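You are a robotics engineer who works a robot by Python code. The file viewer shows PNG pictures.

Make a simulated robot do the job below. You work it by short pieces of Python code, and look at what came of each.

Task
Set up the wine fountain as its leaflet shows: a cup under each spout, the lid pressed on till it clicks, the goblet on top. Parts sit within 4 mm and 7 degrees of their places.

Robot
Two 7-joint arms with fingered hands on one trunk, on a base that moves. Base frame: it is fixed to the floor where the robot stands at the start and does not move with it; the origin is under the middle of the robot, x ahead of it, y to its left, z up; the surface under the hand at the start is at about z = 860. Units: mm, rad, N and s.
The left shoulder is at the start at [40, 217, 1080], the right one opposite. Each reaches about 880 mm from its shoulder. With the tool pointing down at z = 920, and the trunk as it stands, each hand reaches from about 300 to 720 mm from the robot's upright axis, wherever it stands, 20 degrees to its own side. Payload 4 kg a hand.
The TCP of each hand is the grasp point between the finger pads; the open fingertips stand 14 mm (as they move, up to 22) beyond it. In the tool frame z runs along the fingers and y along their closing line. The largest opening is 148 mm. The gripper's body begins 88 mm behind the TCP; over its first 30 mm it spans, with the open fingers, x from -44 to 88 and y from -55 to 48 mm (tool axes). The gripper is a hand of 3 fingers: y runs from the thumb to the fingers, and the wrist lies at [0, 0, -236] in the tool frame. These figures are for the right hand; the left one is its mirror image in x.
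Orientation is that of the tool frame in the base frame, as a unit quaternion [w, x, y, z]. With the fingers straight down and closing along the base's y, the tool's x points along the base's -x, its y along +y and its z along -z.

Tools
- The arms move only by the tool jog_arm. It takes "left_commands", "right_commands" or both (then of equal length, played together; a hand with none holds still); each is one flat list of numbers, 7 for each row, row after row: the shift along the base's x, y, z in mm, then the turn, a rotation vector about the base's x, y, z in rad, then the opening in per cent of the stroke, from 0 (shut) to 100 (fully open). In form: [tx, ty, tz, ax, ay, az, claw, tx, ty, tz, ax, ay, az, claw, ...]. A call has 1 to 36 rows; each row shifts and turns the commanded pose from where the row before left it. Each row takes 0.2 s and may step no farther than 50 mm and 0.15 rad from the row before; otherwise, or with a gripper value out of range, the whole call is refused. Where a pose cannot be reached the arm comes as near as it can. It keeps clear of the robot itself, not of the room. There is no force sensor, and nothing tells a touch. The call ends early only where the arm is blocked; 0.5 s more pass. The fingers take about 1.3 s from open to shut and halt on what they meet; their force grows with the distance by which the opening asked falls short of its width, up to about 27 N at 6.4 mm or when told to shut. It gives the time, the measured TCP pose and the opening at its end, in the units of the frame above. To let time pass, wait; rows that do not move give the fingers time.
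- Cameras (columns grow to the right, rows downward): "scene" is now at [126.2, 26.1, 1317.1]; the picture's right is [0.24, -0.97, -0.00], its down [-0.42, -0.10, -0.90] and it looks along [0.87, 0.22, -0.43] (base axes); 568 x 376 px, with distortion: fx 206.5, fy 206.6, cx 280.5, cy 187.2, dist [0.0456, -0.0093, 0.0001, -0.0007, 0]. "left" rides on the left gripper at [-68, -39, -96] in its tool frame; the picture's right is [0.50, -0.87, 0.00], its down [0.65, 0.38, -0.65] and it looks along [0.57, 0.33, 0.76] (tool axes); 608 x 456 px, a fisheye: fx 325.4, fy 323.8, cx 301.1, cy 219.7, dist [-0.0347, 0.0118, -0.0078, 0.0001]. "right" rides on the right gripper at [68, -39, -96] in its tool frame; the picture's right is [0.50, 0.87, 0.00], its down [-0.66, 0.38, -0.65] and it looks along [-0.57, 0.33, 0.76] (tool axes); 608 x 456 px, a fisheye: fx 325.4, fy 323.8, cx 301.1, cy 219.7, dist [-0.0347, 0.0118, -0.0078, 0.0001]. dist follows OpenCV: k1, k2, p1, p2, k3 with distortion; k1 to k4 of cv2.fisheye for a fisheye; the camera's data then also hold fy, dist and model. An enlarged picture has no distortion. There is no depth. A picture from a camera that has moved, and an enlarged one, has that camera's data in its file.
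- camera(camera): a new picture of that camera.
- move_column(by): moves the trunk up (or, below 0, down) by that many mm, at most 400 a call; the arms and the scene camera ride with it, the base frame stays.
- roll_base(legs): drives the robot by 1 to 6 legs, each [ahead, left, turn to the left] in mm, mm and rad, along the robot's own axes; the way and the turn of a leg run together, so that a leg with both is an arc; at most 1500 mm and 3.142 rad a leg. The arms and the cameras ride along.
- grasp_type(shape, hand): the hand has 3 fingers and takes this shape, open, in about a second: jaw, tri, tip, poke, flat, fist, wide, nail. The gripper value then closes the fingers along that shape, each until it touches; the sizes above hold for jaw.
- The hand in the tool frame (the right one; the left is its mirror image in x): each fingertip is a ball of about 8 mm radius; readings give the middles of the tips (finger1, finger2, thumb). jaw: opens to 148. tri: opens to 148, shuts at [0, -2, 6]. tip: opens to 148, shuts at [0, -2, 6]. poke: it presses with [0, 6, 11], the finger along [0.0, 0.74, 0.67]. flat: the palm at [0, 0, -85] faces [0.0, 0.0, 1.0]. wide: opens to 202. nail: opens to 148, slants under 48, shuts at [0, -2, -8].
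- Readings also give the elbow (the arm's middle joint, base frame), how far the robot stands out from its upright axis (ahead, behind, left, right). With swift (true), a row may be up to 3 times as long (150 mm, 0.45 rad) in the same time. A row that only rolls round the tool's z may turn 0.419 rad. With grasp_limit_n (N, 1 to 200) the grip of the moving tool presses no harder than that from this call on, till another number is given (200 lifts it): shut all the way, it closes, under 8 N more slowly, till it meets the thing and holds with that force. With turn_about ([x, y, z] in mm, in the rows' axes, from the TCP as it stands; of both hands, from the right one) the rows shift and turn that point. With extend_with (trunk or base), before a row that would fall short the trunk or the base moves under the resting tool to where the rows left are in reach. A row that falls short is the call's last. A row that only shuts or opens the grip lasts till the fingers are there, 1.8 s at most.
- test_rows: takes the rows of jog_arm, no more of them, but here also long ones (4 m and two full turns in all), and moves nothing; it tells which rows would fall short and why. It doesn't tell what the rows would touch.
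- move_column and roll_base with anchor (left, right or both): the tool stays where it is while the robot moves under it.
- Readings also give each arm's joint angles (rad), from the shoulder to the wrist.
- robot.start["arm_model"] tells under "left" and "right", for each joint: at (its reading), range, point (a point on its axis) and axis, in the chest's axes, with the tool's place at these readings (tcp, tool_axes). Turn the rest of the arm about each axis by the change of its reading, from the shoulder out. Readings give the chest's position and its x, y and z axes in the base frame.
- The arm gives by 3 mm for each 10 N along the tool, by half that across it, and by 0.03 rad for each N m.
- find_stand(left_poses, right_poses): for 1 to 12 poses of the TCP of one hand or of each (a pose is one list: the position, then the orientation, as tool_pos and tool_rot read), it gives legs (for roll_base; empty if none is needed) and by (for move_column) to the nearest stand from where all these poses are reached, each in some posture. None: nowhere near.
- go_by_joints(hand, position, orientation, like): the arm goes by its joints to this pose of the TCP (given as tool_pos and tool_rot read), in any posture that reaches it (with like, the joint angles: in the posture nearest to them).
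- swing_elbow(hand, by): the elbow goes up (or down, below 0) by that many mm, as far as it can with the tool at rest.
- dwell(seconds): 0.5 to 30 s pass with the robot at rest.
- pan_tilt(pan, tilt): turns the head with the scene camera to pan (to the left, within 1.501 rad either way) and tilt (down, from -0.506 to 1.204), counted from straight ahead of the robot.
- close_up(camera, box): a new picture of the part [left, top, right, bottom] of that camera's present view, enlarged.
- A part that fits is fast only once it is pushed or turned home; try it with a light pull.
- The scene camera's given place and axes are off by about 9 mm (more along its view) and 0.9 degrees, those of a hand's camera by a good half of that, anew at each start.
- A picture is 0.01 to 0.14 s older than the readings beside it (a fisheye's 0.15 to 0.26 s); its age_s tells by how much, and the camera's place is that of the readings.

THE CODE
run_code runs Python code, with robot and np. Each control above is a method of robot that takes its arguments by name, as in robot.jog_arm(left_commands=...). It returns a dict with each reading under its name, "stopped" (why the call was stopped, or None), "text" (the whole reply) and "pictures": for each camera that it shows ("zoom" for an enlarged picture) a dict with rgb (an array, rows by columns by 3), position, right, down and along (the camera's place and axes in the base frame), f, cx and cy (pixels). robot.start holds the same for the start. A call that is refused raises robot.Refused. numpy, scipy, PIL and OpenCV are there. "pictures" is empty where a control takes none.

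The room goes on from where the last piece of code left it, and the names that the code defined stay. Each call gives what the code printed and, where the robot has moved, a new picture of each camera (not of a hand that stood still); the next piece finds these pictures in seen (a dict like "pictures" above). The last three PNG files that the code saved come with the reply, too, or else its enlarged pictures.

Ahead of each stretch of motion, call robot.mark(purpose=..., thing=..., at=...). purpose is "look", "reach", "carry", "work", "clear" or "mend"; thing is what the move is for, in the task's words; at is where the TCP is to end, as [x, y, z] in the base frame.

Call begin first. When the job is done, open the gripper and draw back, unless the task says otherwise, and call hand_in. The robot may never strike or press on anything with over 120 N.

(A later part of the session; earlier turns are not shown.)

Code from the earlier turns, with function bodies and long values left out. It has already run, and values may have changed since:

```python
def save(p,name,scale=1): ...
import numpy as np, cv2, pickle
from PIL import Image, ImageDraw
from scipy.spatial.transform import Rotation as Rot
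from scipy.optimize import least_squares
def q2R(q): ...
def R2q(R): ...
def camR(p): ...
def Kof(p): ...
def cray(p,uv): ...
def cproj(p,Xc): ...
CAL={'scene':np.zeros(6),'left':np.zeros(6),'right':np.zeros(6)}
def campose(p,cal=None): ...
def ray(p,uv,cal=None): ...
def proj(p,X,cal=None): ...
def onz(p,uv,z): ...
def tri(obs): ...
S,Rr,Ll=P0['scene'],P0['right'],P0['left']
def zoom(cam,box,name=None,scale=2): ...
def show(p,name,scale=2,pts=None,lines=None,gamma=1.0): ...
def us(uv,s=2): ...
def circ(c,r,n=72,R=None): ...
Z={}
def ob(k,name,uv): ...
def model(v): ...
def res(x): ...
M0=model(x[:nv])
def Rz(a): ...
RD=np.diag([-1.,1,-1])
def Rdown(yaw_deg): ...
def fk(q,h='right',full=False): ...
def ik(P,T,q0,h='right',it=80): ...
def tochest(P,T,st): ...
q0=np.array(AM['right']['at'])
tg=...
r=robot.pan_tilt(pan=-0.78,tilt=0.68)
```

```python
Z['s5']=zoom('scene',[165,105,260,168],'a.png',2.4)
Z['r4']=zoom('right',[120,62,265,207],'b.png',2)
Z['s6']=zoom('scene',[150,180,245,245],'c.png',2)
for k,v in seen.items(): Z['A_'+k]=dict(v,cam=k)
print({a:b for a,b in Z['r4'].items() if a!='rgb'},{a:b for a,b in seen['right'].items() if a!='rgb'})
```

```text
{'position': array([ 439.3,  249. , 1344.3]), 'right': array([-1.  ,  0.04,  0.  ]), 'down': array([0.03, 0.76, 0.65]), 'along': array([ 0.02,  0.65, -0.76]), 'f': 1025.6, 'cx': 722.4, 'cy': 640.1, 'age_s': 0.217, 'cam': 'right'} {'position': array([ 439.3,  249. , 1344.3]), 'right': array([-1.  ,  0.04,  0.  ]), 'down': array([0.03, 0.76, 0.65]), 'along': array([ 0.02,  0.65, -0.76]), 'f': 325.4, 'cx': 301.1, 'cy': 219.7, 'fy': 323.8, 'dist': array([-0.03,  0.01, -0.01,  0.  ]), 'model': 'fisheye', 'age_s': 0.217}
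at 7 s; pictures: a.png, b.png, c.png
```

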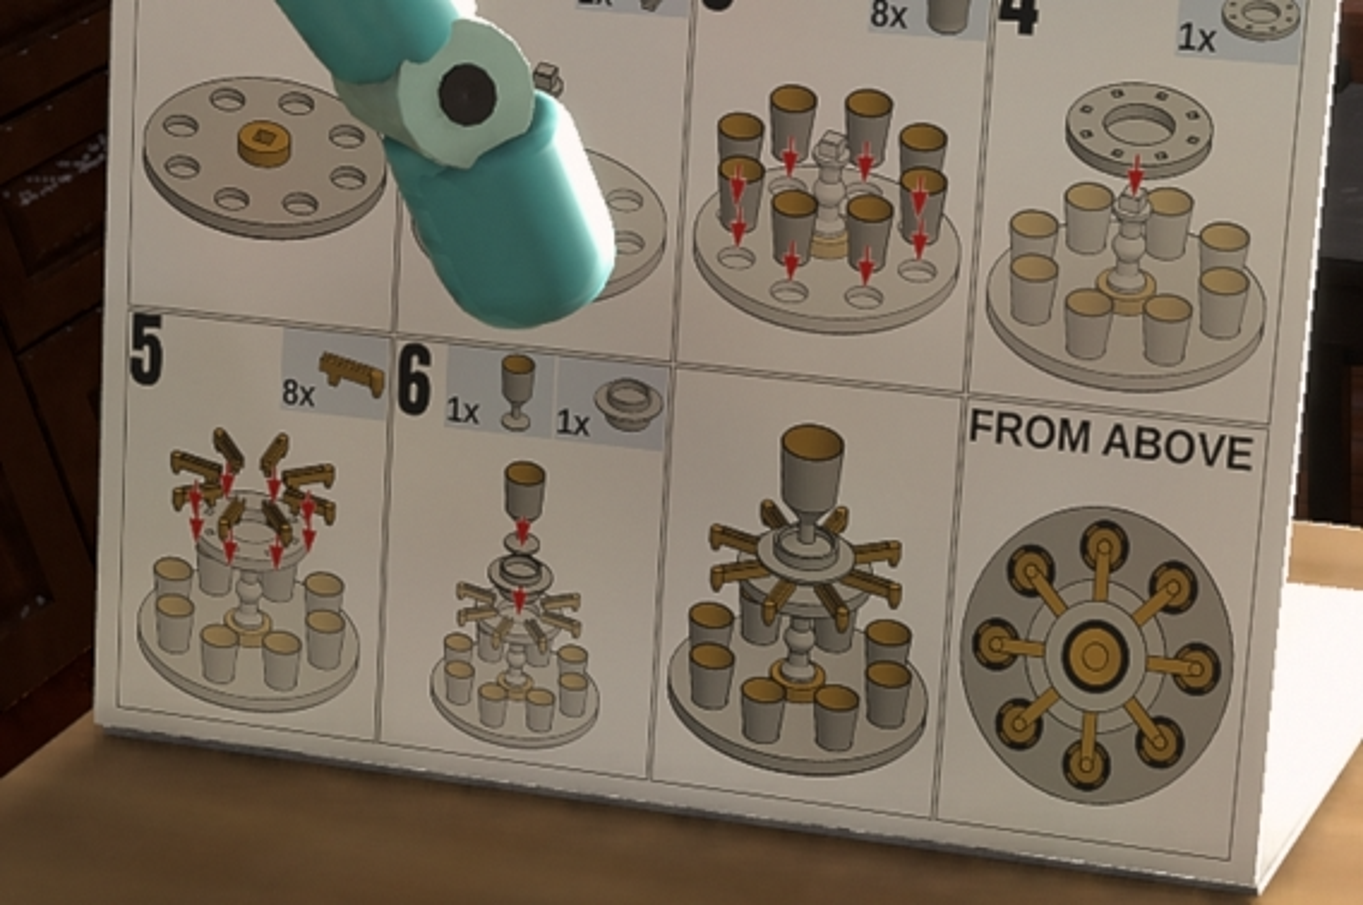

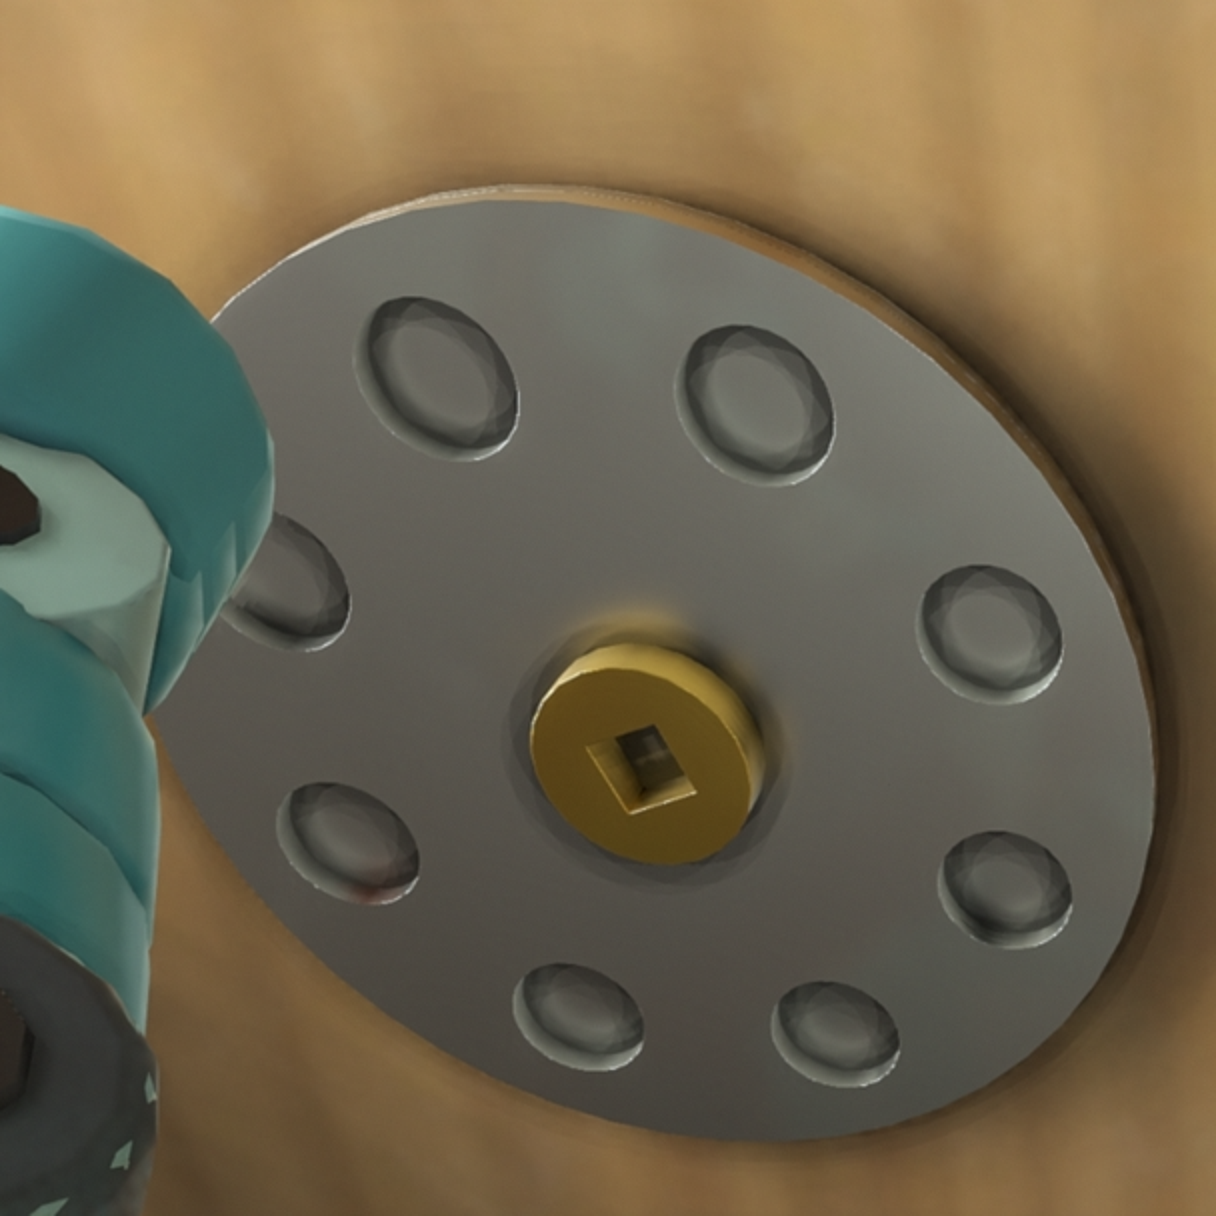

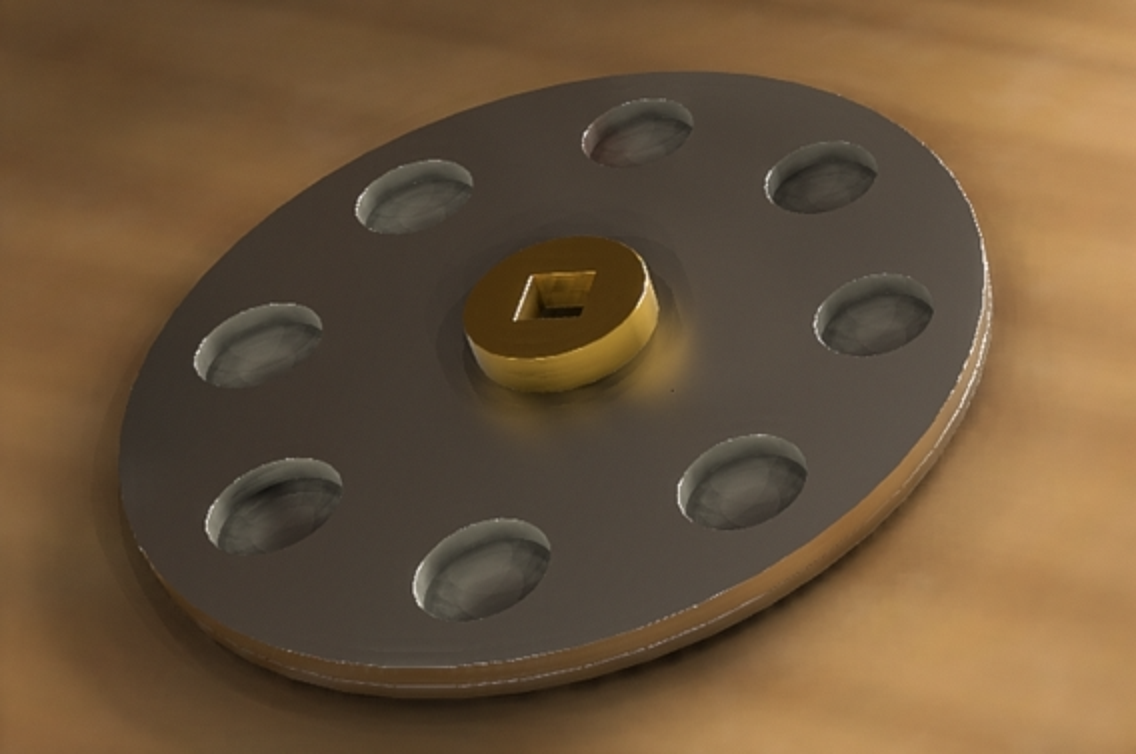

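```python
lib4=r'''
from scipy.ndimage import map_coordinates, gaussian_filter
def sq(c,w,a,t,w2=None):
    # t in [0,1): round a square, keeping off the corners
    w2=w if w2 is None else w2
    k=np.floor(t*4).astype(int)%4; s=(t*4-np.floor(t*4))*2-1; s=s*0.8
    x=np.choose(k,[np.ones_like(s),-s,-np.ones_like(s),s])*w/2; y=np.choose(k,[s,np.ones_like(s),-s,-np.ones_like(s)])*w2/2
    return np.c_[c[0]+x*np.cos(a)-y*np.sin(a),c[1]+x*np.sin(a)+y*np.cos(a),c[2]+0*x]
def ci(c,r,t): return np.c_[c[0]+r*np.cos(2*np.pi*t),c[1]+r*np.sin(2*np.pi*t),c[2]+0*t]
def sqline(c,w,a,w2=None):
    w2=w if w2 is None else w2
    P=np.array([[1,1,0],[-1,1,0],[-1,-1,0],[1,-1,0],[1,1,0]])*[w/2,w2/2,0]; return P@Rz(a).T+np.array(c,float)
def edges(p,fn,n=48,rng=4,mode='edge',thr=3.0,tsel=None,projf=None,sig=0.7):
    pj=projf or (lambda X:proj(p,X))
    t=(np.arange(n)+.5)/n
    if tsel is not None: t=t[tsel(t)]
    a=pj(fn(t)); b=pj(fn(t+1e-4)); T=b-a; T/=np.linalg.norm(T,axis=1)[:,None]+1e-12; N=np.c_[T[:,1],-T[:,0]]
    key='g%g'%sig
    if key not in p: p[key]=gaussian_filter(p['rgb'].astype(np.float32),(sig,sig,0))
    g=p[key]; H,W=g.shape[:2]; s=np.arange(-rng-1.5,rng+1.51,.25); out=[]
    for i in range(len(t)):
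        if not(rng+3<a[i,0]<W-rng-4 and rng+3<a[i,1]<H-rng-4): continue
        pr=0
        for o in(-1,0,1):
            q=a[i]+o*T[i]+s[:,None]*N[i]; pr=pr+np.stack([map_coordinates(g[:,:,c],[q[:,1],q[:,0]],order=1) for c in range(3)],1)/3
        if mode=='edge': m=np.linalg.norm(pr[4:]-pr[:-4],axis=1)/1.73; ss=s[2:-2]
        elif mode=='ridge': l=pr[:,2]; m=l[6:-6]-(l[:-12]+l[12:])/2; ss=s[6:-6]
        else: l=pr.mean(1); m=(l[4:]-l[:-4])*(1 if mode=='+' else -1); ss=s[2:-2]
        w=m*np.exp(-.5*(ss/(rng*1.0))**2); j=int(np.argmax(w))
        while 0<j<len(m)-1 and max(m[j-1],m[j+1])>m[j]: j+=1 if m[j+1]>m[j-1] else -1
        if j<=0 or j>=len(m)-1 or m[j]<thr: continue
        lo=max(0,j-3);hi=min(len(m),j+4); ww=np.maximum(m[lo:hi]-.6*m[j],0); d=(ww*ss[lo:hi]).sum()/ww.sum()
        out.append([t[i],*(a[i]+d*N[i]),*N[i]])
    return np.array(out).reshape(-1,5)
def curve(nm,P):
    k=nm[0]
    if k=='hole':
        a=P['pl_a']+nm[1]*np.pi/4; return lambda t:ci([P['pl_x']+P['pl_R']*np.cos(a),P['pl_y']+P['pl_R']*np.sin(a),P['pl_z']],P['hole_r'],t)
    if k=='plrim': return lambda t:ci([P['pl_x'],P['pl_y'],P['pl_z']],P['pl_r'],t)
    if k=='boss': return lambda t:ci([P['pl_x'],P['pl_y'],P['pl_z']+P['boss_h']],P['boss_r'],t)
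    if k=='sock': return lambda t:sq([P['pl_x'],P['pl_y'],P['pl_z']+P['boss_h']],P['sock_w'],P['pl_a']+np.pi/4,t)
    if k=='cup': return lambda t:ci([P['c%dx'%nm[1]],P['c%dy'%nm[1]],P['cup_z']],P['cup_r'],t)
    if k=='rh':
        a=P['rg_a']+nm[1]*np.pi/4; return lambda t:sq([P['rg_x']+P['rg_R']*np.cos(a),P['rg_y']+P['rg_R']*np.sin(a),P['rg_z']],P['rh_w'],a,t)
    if k=='rgo': return lambda t:ci([P['rg_x'],P['rg_y'],P['rg_z']],P['rg_ro'],t)
    if k=='rgi': return lambda t:ci([P['rg_x'],P['rg_y'],P['rg_z']],P['rg_ri'],t)
    if k=='c': return lambda t:ci([P[nm[1]+'_x'],P[nm[1]+'_y'],P[nm[2]+'_z']],P[nm[2]+'_r'],t)
    if k=='s': return lambda t:sq([P[nm[1]+'_x'],P[nm[1]+'_y'],P[nm[2]+'_z']],P[nm[2]+'_w'],P[nm[1]+'_a'],t)
def stkey(p): return (p['cam'],)+tuple(np.round(p['position'],1))+tuple(np.round(p['along'],4))
OFF={}
def pose2(p,cal=None,off=None):
    R,C=campose(p,cal); o=(OFF if off is None else off).get(stkey(p))
    if o is None: return R,C
    return Rot.from_rotvec(o[:3]).as_matrix()@R,C+o[3:]
def proj2(p,X,cal=None,off=None):
    R,C=pose2(p,cal,off); return cproj(p,(np.array(X,float).reshape(-1,3)-C)@R)
def measure(p,nm,P,**k):
    mode=k.pop('mode','ridge' if nm[0]=='cup' else 'edge')
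    return edges(p,curve(nm,P),projf=lambda X:proj2(p,X),mode=mode,**k)
def overlay(p,E,P,name,scale=2,curves=()):
    im=Image.fromarray(p['rgb']); im=im.resize((int(round(im.width*scale)),int(round(im.height*scale))),Image.BICUBIC); d=ImageDraw.Draw(im)
    for nm in list(curves)+[e[1] for e in E if e[0] is p]:
        uv=(proj2(p,curve(nm,P)(np.linspace(0,.99999,97)))+.5)*scale-.5; d.line([tuple(x) for x in uv],fill=(0,255,0))
    for e in E:
        if e[0] is p:
            for u,v in (e[2][:,1:3]+.5)*scale-.5: d.ellipse([u-1,v-1,u+1,v+1],fill=(255,0,0))
    im.save(name)
def adjust(E,P,free,cams=(),st=(.0012,.5),prior={},sig=.6,verbose=True,points=()):
    keys=sorted({stkey(e[0]) for e in E}|{stkey(e[0]) for e in points}) if st else []
    x0=np.r_[[P[f] for f in free],np.concatenate([CAL[c] for c in cams]+[[]]),np.concatenate([OFF.get(k,np.zeros(6)) for k in keys]+[[]])]
    nf=len(free); nc=6*len(cams)
    pics={id(e[0]):e[0] for e in list(E)+list(points)}
    for p in pics.values():
        if '_R' not in p: p['_R']=camR(p); p['_k']=stkey(p)
    def un(x):
        Q=dict(P); Q.update(zip(free,x[:nf])); cal=dict(CAL); cal.update({c:x[nf+6*i:nf+6*i+6] for i,c in enumerate(cams)})
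        off=dict(OFF); off.update({k:x[nf+nc+6*i:nf+nc+6*i+6] for i,k in enumerate(keys)}); return Q,cal,off
    def parts(x):
        Q,cal,off=un(x); ps={}; Rc={c:Rot.from_rotvec(v[:3]).as_matrix() for c,v in cal.items()}
        for i,p in pics.items():
            R=p['_R']@Rc[p['cam']]; C=p['position']+p['_R']@cal[p['cam']][3:]; o=off.get(p['_k'])
            if o is not None: R=cv2.Rodrigues(np.array(o[:3]))[0]@R; C=C+o[3:]
            ps[i]=(R,C)
        r=[]
        for p,nm,D in E:
            R,C=ps[id(p)]; r.append(((cproj(p,(curve(nm,Q)(D[:,0])-C)@R)-D[:,1:3])*D[:,3:5]).sum(1)/sig)
        for p,fn,uv in points:
            R,C=ps[id(p)]; r.append((cproj(p,(np.array(fn(Q),float)-C)@R)[0]-uv)/sig)
        pr=[cal[c]/([.009,.009,.009,5,5,7] if c=='scene' else [.005,.005,.005,3,3,4]) for c in cams]
        pr+=[off[k]/([st[0]]*3+[st[1]]*3) for k in keys]+[[(Q[f]-v[0])/v[1]] for f,v in prior.items()]
        return r,pr
    def f(x):
        r,pr=parts(x); r=np.concatenate(r); r=np.sign(r)*np.sqrt(2*np.log1p(r*r/2))
        return np.concatenate([r]+pr)
    s=least_squares(f,x0,x_scale='jac',max_nfev=25)
    Q,cal,off=un(s.x); P.update(Q); CAL.update(cal); OFF.update(off)
    sd=np.sqrt(np.diag(np.linalg.pinv(s.jac.T@s.jac)))
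    if verbose:
        r=np.concatenate(parts(s.x)[0])*sig; print('n',len(r),'med px',np.median(np.abs(r)).round(2),'out',np.mean(np.abs(r)>1.5).round(2))
        print('; '.join('%s=%.2f(%.2f)'%((f_,P[f_],e) if not f_.endswith('_a') else (f_,np.degrees(P[f_]),np.degrees(e))) for f_,e in zip(free,sd)))
        for i,c in enumerate(cams): print(c,np.degrees(CAL[c][:3]),CAL[c][3:],'sd',np.degrees(sd[nf+6*i:nf+6*i+3]),sd[nf+6*i+3:nf+6*i+6])
        if verbose>1:
            for k in keys: print(k[:4],np.degrees(OFF[k][:3]),OFF[k][3:])
'''
open('lib4.py','w').write(lib4); exec(lib4)
P=dict(pl_x=636.2,pl_y=470.6,pl_z=873.9,pl_R=90.1,pl_a=np.radians(-119.2),hole_r=16.5,pl_r=120,boss_h=13.8,boss_r=25,sock_w=18.7,cup_z=916.8,cup_r=20,rg_x=844,rg_y=-82.4,rg_z=898.2,rg_a=np.radians(178.3),rg_R=50.15,rh_w=7.5,rg_ro=64,rg_ri=31)
for i in range(8): P['c%dx'%i],P['c%dy'%i]=M0[('cup',i)][:2]
PL=[('hole',i) for i in range(8)]+[('plrim',),('boss',),('sock',)]
RG=[('rh',i) for i in range(8)]+[('rgo',),('rgi',)]; CU=[('cup',i) for i in range(8)]
overlay(Z['r4'],[],P,'a.png',1.5,PL); overlay(Z['s6'],[],P,'b.png',1.5,PL); overlay(Z['r1'],[],P,'c.png',1.5,RG+CU)
```

```text
at 7 s; pictures: a.png, b.png, c.png
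```

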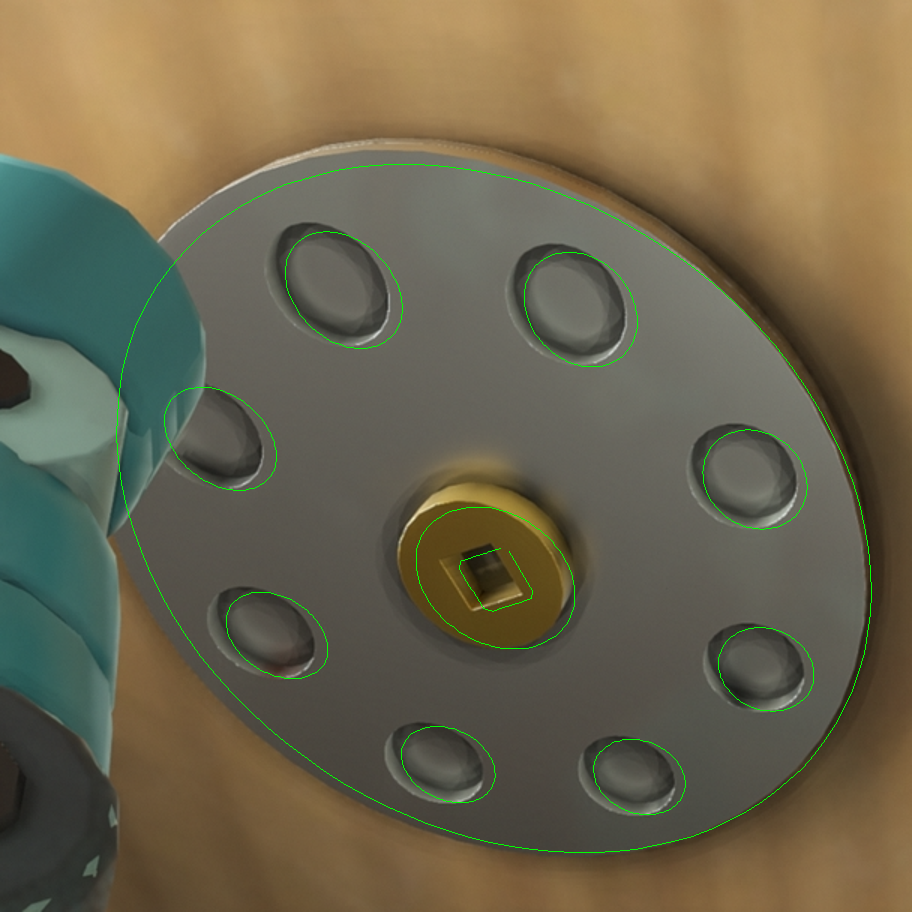

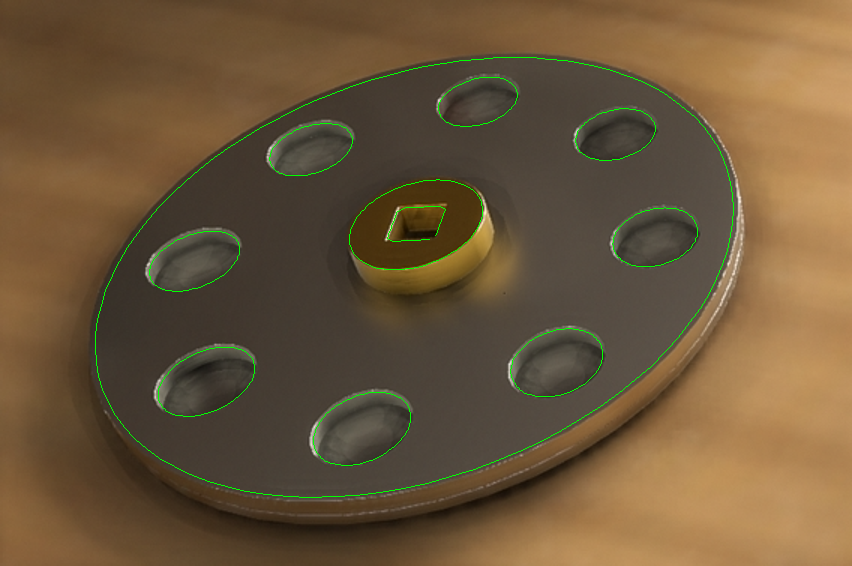

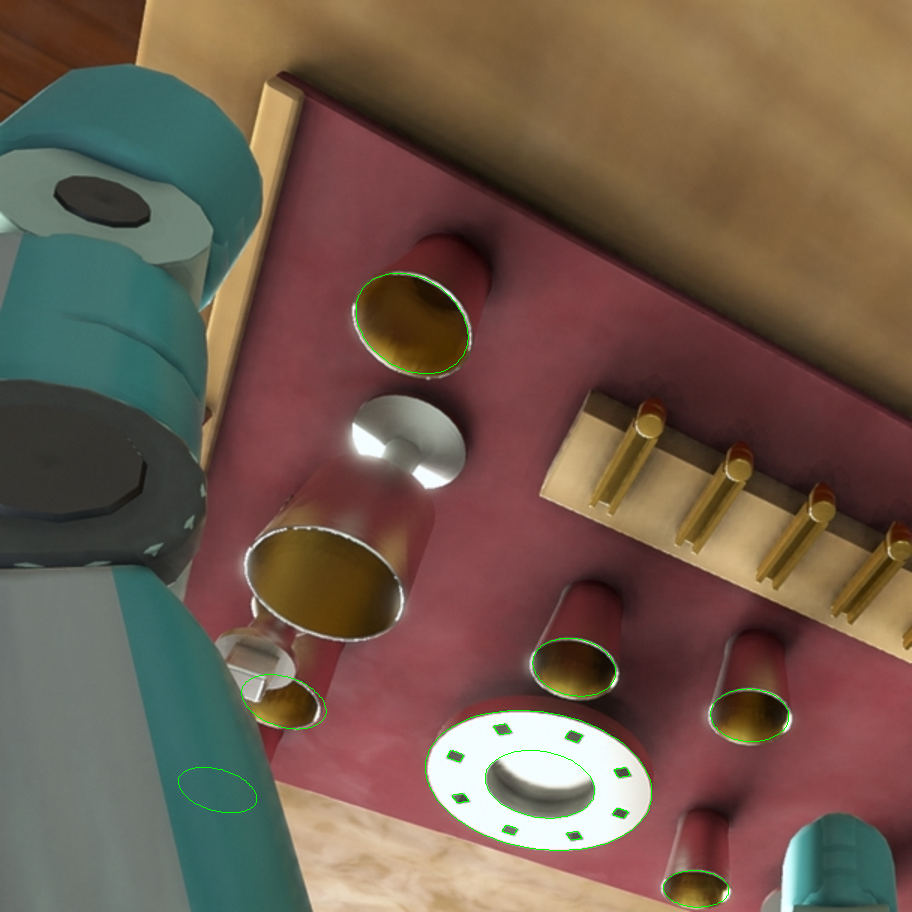

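```python
def holec(i): return lambda Q:[Q['pl_x']+Q['pl_R']*np.cos(Q['pl_a']+i*np.pi/4),Q['pl_y']+Q['pl_R']*np.sin(Q['pl_a']+i*np.pi/4),Q['pl_z']]
PT=[(Z['r4'],holec(i),us(uv)) for i,uv in [(1,(437,378)),(0,(755,405)),(7,(990,633)),(6,(1005,889)),(5,(835,1034)),(4,(578,1016)),(3,(347,843))]]
P['hole_r']=17.2;P['pl_r']=121.5;P['cup_r']=20.4
VIEWS={'s3':PL,'s6':PL,'l1':[('hole',i) for i in (0,1,3,4,5,6,7)]+PL[8:],'r2':[('hole',i) for i in range(4)]+[('cup',0),('cup',1)],'r1':RG+[('cup',i) for i in (2,3,4,5)],'s1':RG[:8]+CU[:4],'s2':RG+CU[2:]}
def measall(V,rng=3): 
    E=[]
    for k,L in V.items():
        for nm in L:
            n={'rh':12,'plrim':96,'sock':24,'hole':32,'cup':32}.get(nm[0],48)
            D=measure(Z[k],nm,P,rng=min(rng,2) if nm[0]=='rh' else rng,n=n)
            if len(D): E.append((Z[k],nm,D))
    return E
FREE=list(P.keys())
E=measall(VIEWS); adjust(E,P,FREE,cams=['scene','left','right'],points=PT,verbose=0)
VIEWS['r4']=[('hole',i) for i in (0,1,3,4,5,6,7)]+PL[8:]
for it in range(2):
    E=measall(VIEWS,2); adjust(E,P,FREE,cams=['scene','left','right'],verbose=2*it)
overlay(Z['r4'],E,P,'a.png',1.5); overlay(Z['l1'],E,P,'b.png',1.5)
```

```text
n 2587 med px 0.19 out 0.02
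pl_x=639.97(2.37); pl_y=472.65(2.05); pl_z=876.57(2.16); pl_R=90.07(0.34); pl_a=-119.31(0.15); hole_r=17.40(0.07); pl_r=121.76(0.45); boss_h=13.91(0.07); boss_r=25.52(0.10); sock_w=19.06(0.11); cup_z=918.76(2.11); cup_r=20.80(0.09); rg_x=846.72(2.98); rg_y=-80.46(2.26); rg_z=901.56(2.15); rg_a=178.40(0.16); rg_R=50.01(0.20); rh_w=8.06(0.10); rg_ro=63.12(0.26); rg_ri=30.59(0.15); c0x=711.79(2.45); c0y=135.90(1.82); c1x=793.49(2.75); c1y=183.42(2.02); c2x=873.97(3.04); c2y=32.21(2.21); c3x=717.19(2.49); c3y=-10.91(1.89); c4x=728.99(2.57); c4y=-101.35(2.04); c5x=587.90(2.17); c5y=-217.95(2.01); c6x=823.95(3.00); c6y=-223.24(2.47); c7x=919.60(3.37); c7y=-238.09(2.69)
scene [-0.01 -0.36  1.21] [-3.06  0.01  6.96] sd [0.05 0.13 0.09] [1.01 1.82 1.34]
left [ 0.03 -0.63 -0.04] [-0.53 -1.81  0.07] sd [0.09 0.12 0.13] [1.94 1.74 2.01]
right [ 0.27  0.33 -0.11] [-1.03  5.91 -2.54] sd [0.06 0.11 0.12] [1.57 1.62 1.77]
('left', np.float64(564.6), np.float64(344.3), np.float64(1206.2)) [ 0.02 -0.02 -0.02] [ 0.04 -0.01 -0.03]
('right', np.float64(365.0), np.float64(-170.3), np.float64(1254.0)) [-0.01 -0.02  0.04] [ 0.07 -0.13  0.91]
('right', np.float64(439.3), np.float64(249.0), np.float64(1344.3)) [-0.03  0.03 -0.02] [-0.11  0.11 -0.78]
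('scene', np.float64(126.2), np.float64(26.1), np.float64(1317.1)) [ 0.03 -0.02 -0.01] [-0.31 -0.2   0.04]
('scene', np.float64(205.7), np.float64(74.7), np.float64(1382.2)) [-0.    0.02  0.  ] [ 0.31  0.22 -0.14]
at 7 s; pictures: a.png, b.png
```

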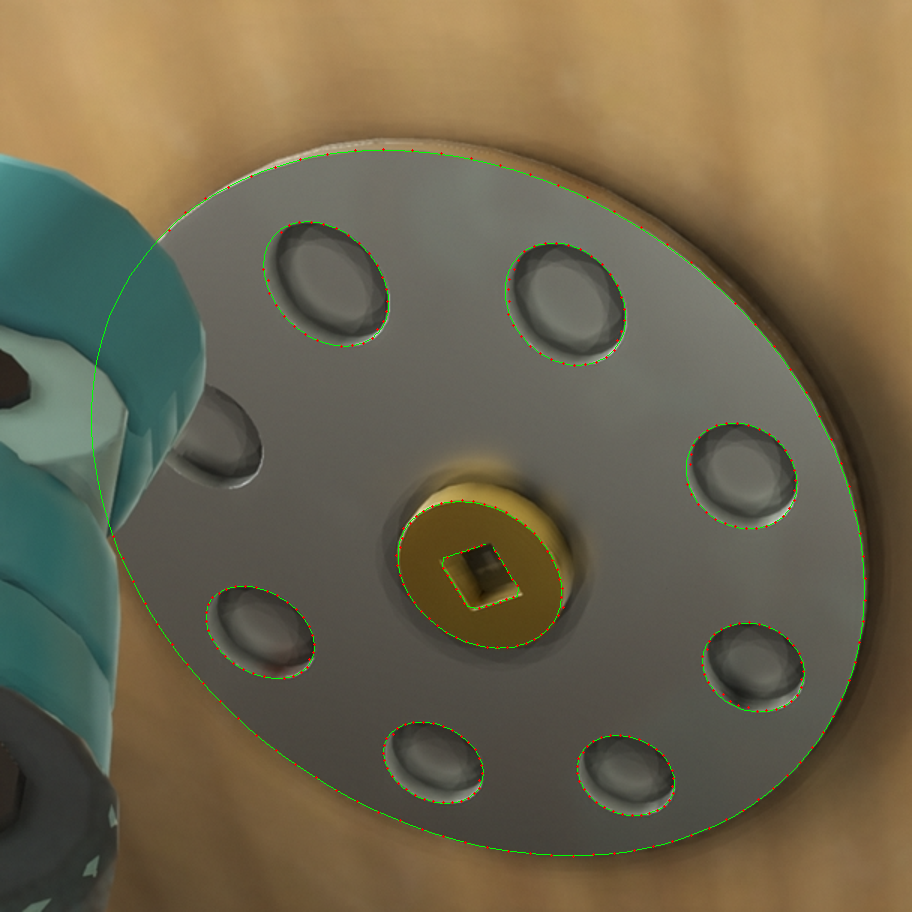

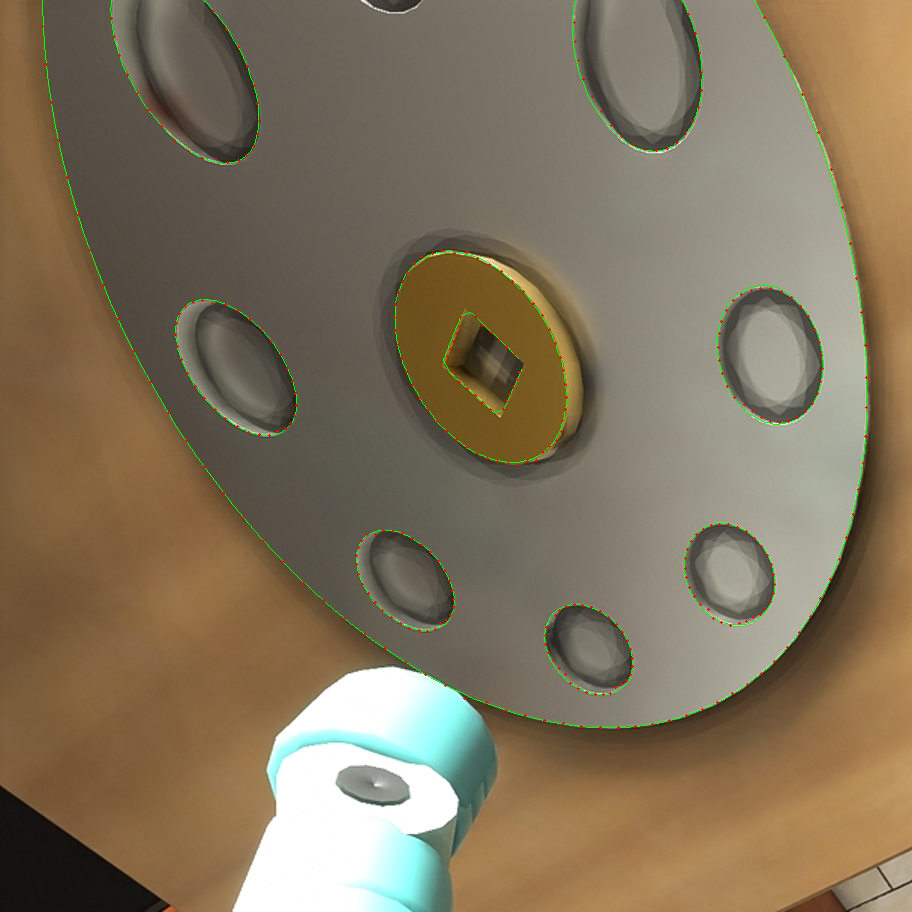

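```python
lib5=r'''
from scipy.interpolate import CubicSpline
LOG=[]
def yawof(R): M=R@RD.T; return np.degrees(np.arctan2(M[1,0],M[0,0]))
def rd(r,show=True):
    global RD_; RD_=r
    p=np.array(r['right_tool_pos']); R=q2R(r['right_tool_rot']); e=np.degrees(Rot.from_matrix(R@CMD['R'].T).as_rotvec())
    LOG.append(dict(cmd=CMD['p'].copy(),R=CMD['R'].copy(),p=p,Rm=R,q=np.array(r['right_joint angles']),chest=np.array(r['chest position']),w=r['right_gripper_width'],tips=np.array(r['right_fingertips'])))
    if show: print('t',r['clock'],'stop',r['stopped'],'| cmd',CMD['p'],'yaw %.1f'%CMD['yaw'],'| read-cmd',p-CMD['p'],e,'| w',r['right_gripper_width'],'q',np.array(r['right_joint angles']),'chest z',r['chest position'][2])
    return r
def plan(wps,yaw=None,g=None,v=42,tilt=None,gwin=(0,1),ywin=(0,1),acc=14,rnd=45,w=0.13):
    # polyline with rounded corners, eased speed; returns rows and end state
    pts=[CMD['p']]+[np.array(x,float) for x in wps]; D=[pts[0]]
    for i in range(1,len(pts)-1):
        a=pts[i-1]-pts[i];b=pts[i+1]-pts[i];la=np.linalg.norm(a);lb=np.linalg.norm(b)
        A=pts[i]+a/la*min(rnd,la*.5);B=pts[i]+b/lb*min(rnd,lb*.5)
        D+=[(1-s)**2*A+2*s*(1-s)*pts[i]+s*s*B for s in np.linspace(0,1,15)]
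    D=np.array(D+[pts[-1]]); s=np.r_[0,np.cumsum(np.linalg.norm(np.diff(D,axis=0),axis=1))]; L=s[-1]
    y0=CMD['yaw']; y1=y0 if yaw is None else yaw; t0=CMD['tilt']; t1=t0 if tilt is None else np.array(tilt,float); g0=CMD['g']; g1=g0 if g is None else g
    sm=lambda u,win:(lambda x:x*x*(3-2*x)*.5+x*.5)(np.clip((u-win[0])/(win[1]-win[0]),0,1))
    for n in range(1,37):
        k=np.arange(n); prof=np.minimum(np.minimum((k+.6)*acc,(n-k-.4)*acc),v)
        if prof.sum()<L and n<36: continue
        u=np.cumsum(prof)/prof.sum(); rows=[];p=CMD['p'];R=CMD['R'];ok=True
        for x in u:
            q=np.array([np.interp(x*L,s,D[:,i]) for i in range(3)]) if L>0 else p
            Rn=Rot.from_rotvec(np.radians(t0+(t1-t0)*sm(x,ywin))).as_matrix()@Rdown(y0+(y1-y0)*sm(x,ywin)); rv=Rot.from_matrix(Rn@R.T).as_rotvec()
            if np.linalg.norm(rv)>w or np.linalg.norm(q-p)>49: ok=False;break
            rows+=[*(q-p),*rv,g0+(g1-g0)*sm(x,gwin)]; p=q;R=Rn
        if ok: return [float(x) for x in rows],dict(p=pts[-1].copy(),R=R,yaw=y1,tilt=t1,g=g1)
    raise Exception('too long')
def go(wps,test=True,lim=None,**k):
    rows,end=plan(wps,**k)
    if test:
        t=robot.test_rows(right_commands=rows)['text']
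        if test=='only' or not TEST_OK(t): print('TEST:',t); return None
    kw={} if lim is None else dict(grasp_limit_n=lim)
    r=robot.jog_arm(right_commands=rows,**kw); CMD.update(end); return rd(r)
def grip(g,lim=None):
    kw={} if lim is None else dict(grasp_limit_n=lim)
    r=robot.jog_arm(right_commands=[0,0,0,0,0,0,float(g)],**kw); CMD['g']=g; rd(r); print('tips',r['right_fingertips']); return r
def pic(cam): return dict(robot.camera(camera=cam)['pictures'][cam],cam=cam)
def zat(cam,X,half,name=None,scale=2,full=None):
    f=full or pic(cam); uv=proj(f,X).mean(0); H,W=f['rgb'].shape[:2]; hv=half*(.66 if cam=='scene' else 1)
    b=[max(0,uv[0]-half),max(0,uv[1]-hv),min(W,uv[0]+half),min(H,uv[1]+hv)]
    return zoom(cam,b,name,scale)
'''
open('lib5.py','w').write(lib5); exec(lib5)
CMD=dict(p=np.array([440.3,326.4,1249.3]),yaw=57.75,tilt=np.zeros(3),g=100); CMD['R']=Rdown(CMD['yaw'])
go([(660,100,1170),(756,-229,1065)],yaw=76,g=50,test='only',rnd=200,gwin=(.4,1))
```

```text
TEST: right hand would fall short: row 11, 12, 13, 14, 15, 16, 17, 18, 19 (row 11: joint 1, 6 at its end (1 is at the shoulder); short by 4.0 mm and 0.0 rad; another posture of the arm reaches the last pose; with extend_with the robot looks for a place from which the rows are in reach)
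right fingertips at the last pose, as now bent (base frame): [[700.0, -289.0, 1059.0], [734.0, -152.0, 1059.0], [836.0, -250.0, 1059.0]]
at 7 s; pictures: scene
```

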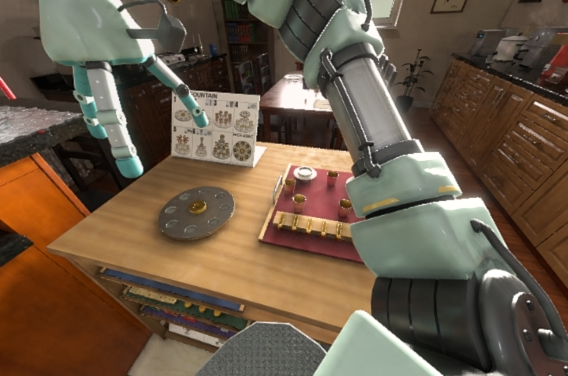

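```python
def trows(seq,start=None):
    p=CMD['p'].copy(); y=CMD['yaw']; rows=[]
    for w in seq:
        q=np.array(w[:3],float); yy=w[3] if len(w)>3 else y
        rows+=[*(q-p),0,0,np.radians(yy-y),CMD['g']]; p=q;y=yy
    return robot.test_rows(right_commands=[float(x) for x in rows])['text'].split('\n')[0]
for seq in [[(600,330,1080),(720,100,1060),(756,-229,1065,76),(756,-229,950)],
            [(620,330,1040),(800,100,1040),(800,-100,1040),(756,-229,1040,76),(756,-229,950)],
            [(520,250,1040),(650,0,1040),(756,-229,1040,76),(756,-229,950)],
            [(640,380,1000),(860,100,1000),(880,-100,1000),(850,-200,1020),(756,-229,1020,76),(756,-229,950)],
            ]:
    print(trows(seq))
```

```text
every row is in reach
every row is in reach
every row is in reach
every row is in reach
at 7 s; pictures: scene
```

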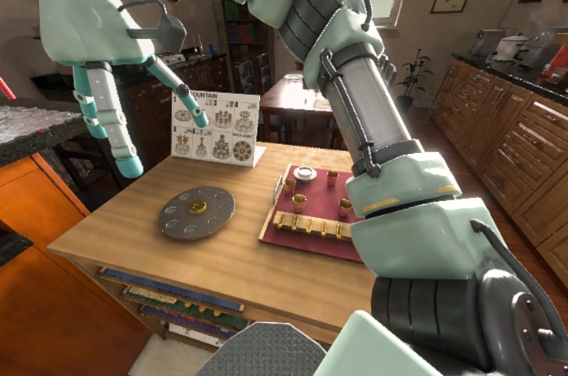

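```python
TEST_OK=lambda t:'every row is in reach' in t
print(trows([(640,230,1070),(756,-229,1040,76),(756,-229,950),(756,-229,1020),(640,472,1020,93),(640,472,950),(640,472,1020),(800,0,1020),(919,-238,1000,80),(919,-238,905),(919,-238,1040),(596,394,1000,80),(596,394,905)]))
r=go([(650,220,1070),(756,-229,1040)],yaw=76,g=50,rnd=200,gwin=(.4,1))
print(r['text'])
```

```text
right hand would fall short: row 11 (row 11: the arm is stretched; short by 34.0 mm and 0.0 rad; another posture of the arm reaches the last pose; with extend_with the robot looks for a place from which the rows are in reach)
t 12.2 stop None | cmd [ 756. -229. 1040.] yaw 76.0 | read-cmd [-0.8 -0.2 -0.6] [ 0.09  0.07 -0.22] | w 73.6 q [ 1.42  2.06 -1.16  1.59 -2.35  2.33 -0.04] chest z 1165.1
clock: 12.2
left_tool_pos: [42.9, 653.3, 1200.4]
left_tool_rot: [-0.001, -0.483, 0.875, 0.0]
left_gripper_width: 147.9
left_shape: jaw
left_fingertips: [[-71.5, 41.0, 6.4], [70.9, 41.1, 6.5], [0.4, -82.4, 5.8]]
left_joint angles: [2.325, 0.819, -1.976, 1.283, -2.04, 2.389, -2.047]
left_elbow: [-163.5, 486.8, 1344.3]
right_tool_pos: [755.2, -229.2, 1039.4]
right_tool_rot: [0.0, -0.614, 0.789, 0.001]
right_gripper_width: 73.6
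right_shape: jaw
right_fingertips: [[38.7, 23.3, 6.0], [-39.6, 23.1, 6.1], [-0.1, -45.1, 5.9]]
right_joint angles: [1.417, 2.058, -1.162, 1.593, -2.349, 2.33, -0.044]
right_elbow: [513.2, -352.5, 1201.4]
right joints allow a turn about the tool's z of: [3.316, -3.142]
trunk travel left (down, up): [-340.0, 166.0]
robot x, y, heading: [98.7, 30.5, 1.007]
stands out: [591.0, 276.0, 537.0, 777.0]
chest position: [101.3, 31.2, 1165.1]
chest axes: [[0.533, 0.8461, -0.0023], [-0.8461, 0.533, 0.0009], [0.002, 0.0014, 1.0]]
head pan, tilt: [-0.78, 0.682]
at 12 s; pictures: scene, right
```

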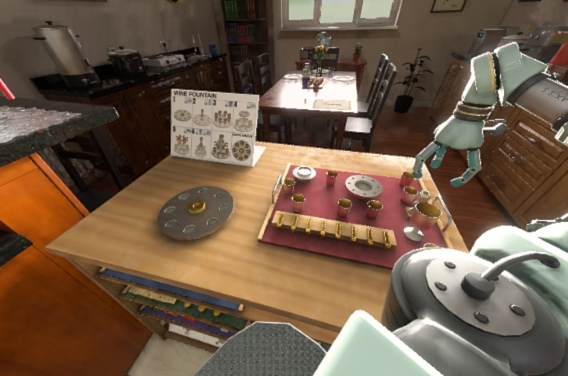

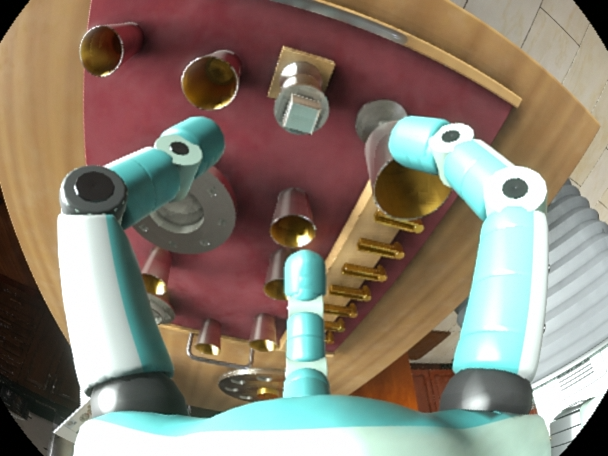

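```python
Z['r5']=zoom('right',[245,35,355,145],'a.png',2)
Z['r6']=zoom('right',[70,10,260,200],None)
Z['r7']=zoom('right',[120,150,340,370],'b.png',1.6)
Z['r8']=zoom('right',[310,90,470,350],None)
Z['s7']=zoom('scene',[385,110,500,250],'c.png',2)
Z['s8']=zoom('scene',[265,160,385,250],None)
Z['s9']=zoom('scene',[340,165,450,255],None)
for k,v in seen.items(): Z['B_'+k]=dict(v,cam=k)
print(Z['r5']['position']-(np.array(r['right_tool_pos'])+q2R(r['right_tool_rot'])@[68,-39,-96]), Z['r5']['position']-(CMD['p']+CMD['R']@[68,-39,-96]))
```

```text
[ 0.58 -0.55  0.65] [-0.39 -0.98 -0.1 ]
at 12 s; pictures: a.png, b.png, c.png
```

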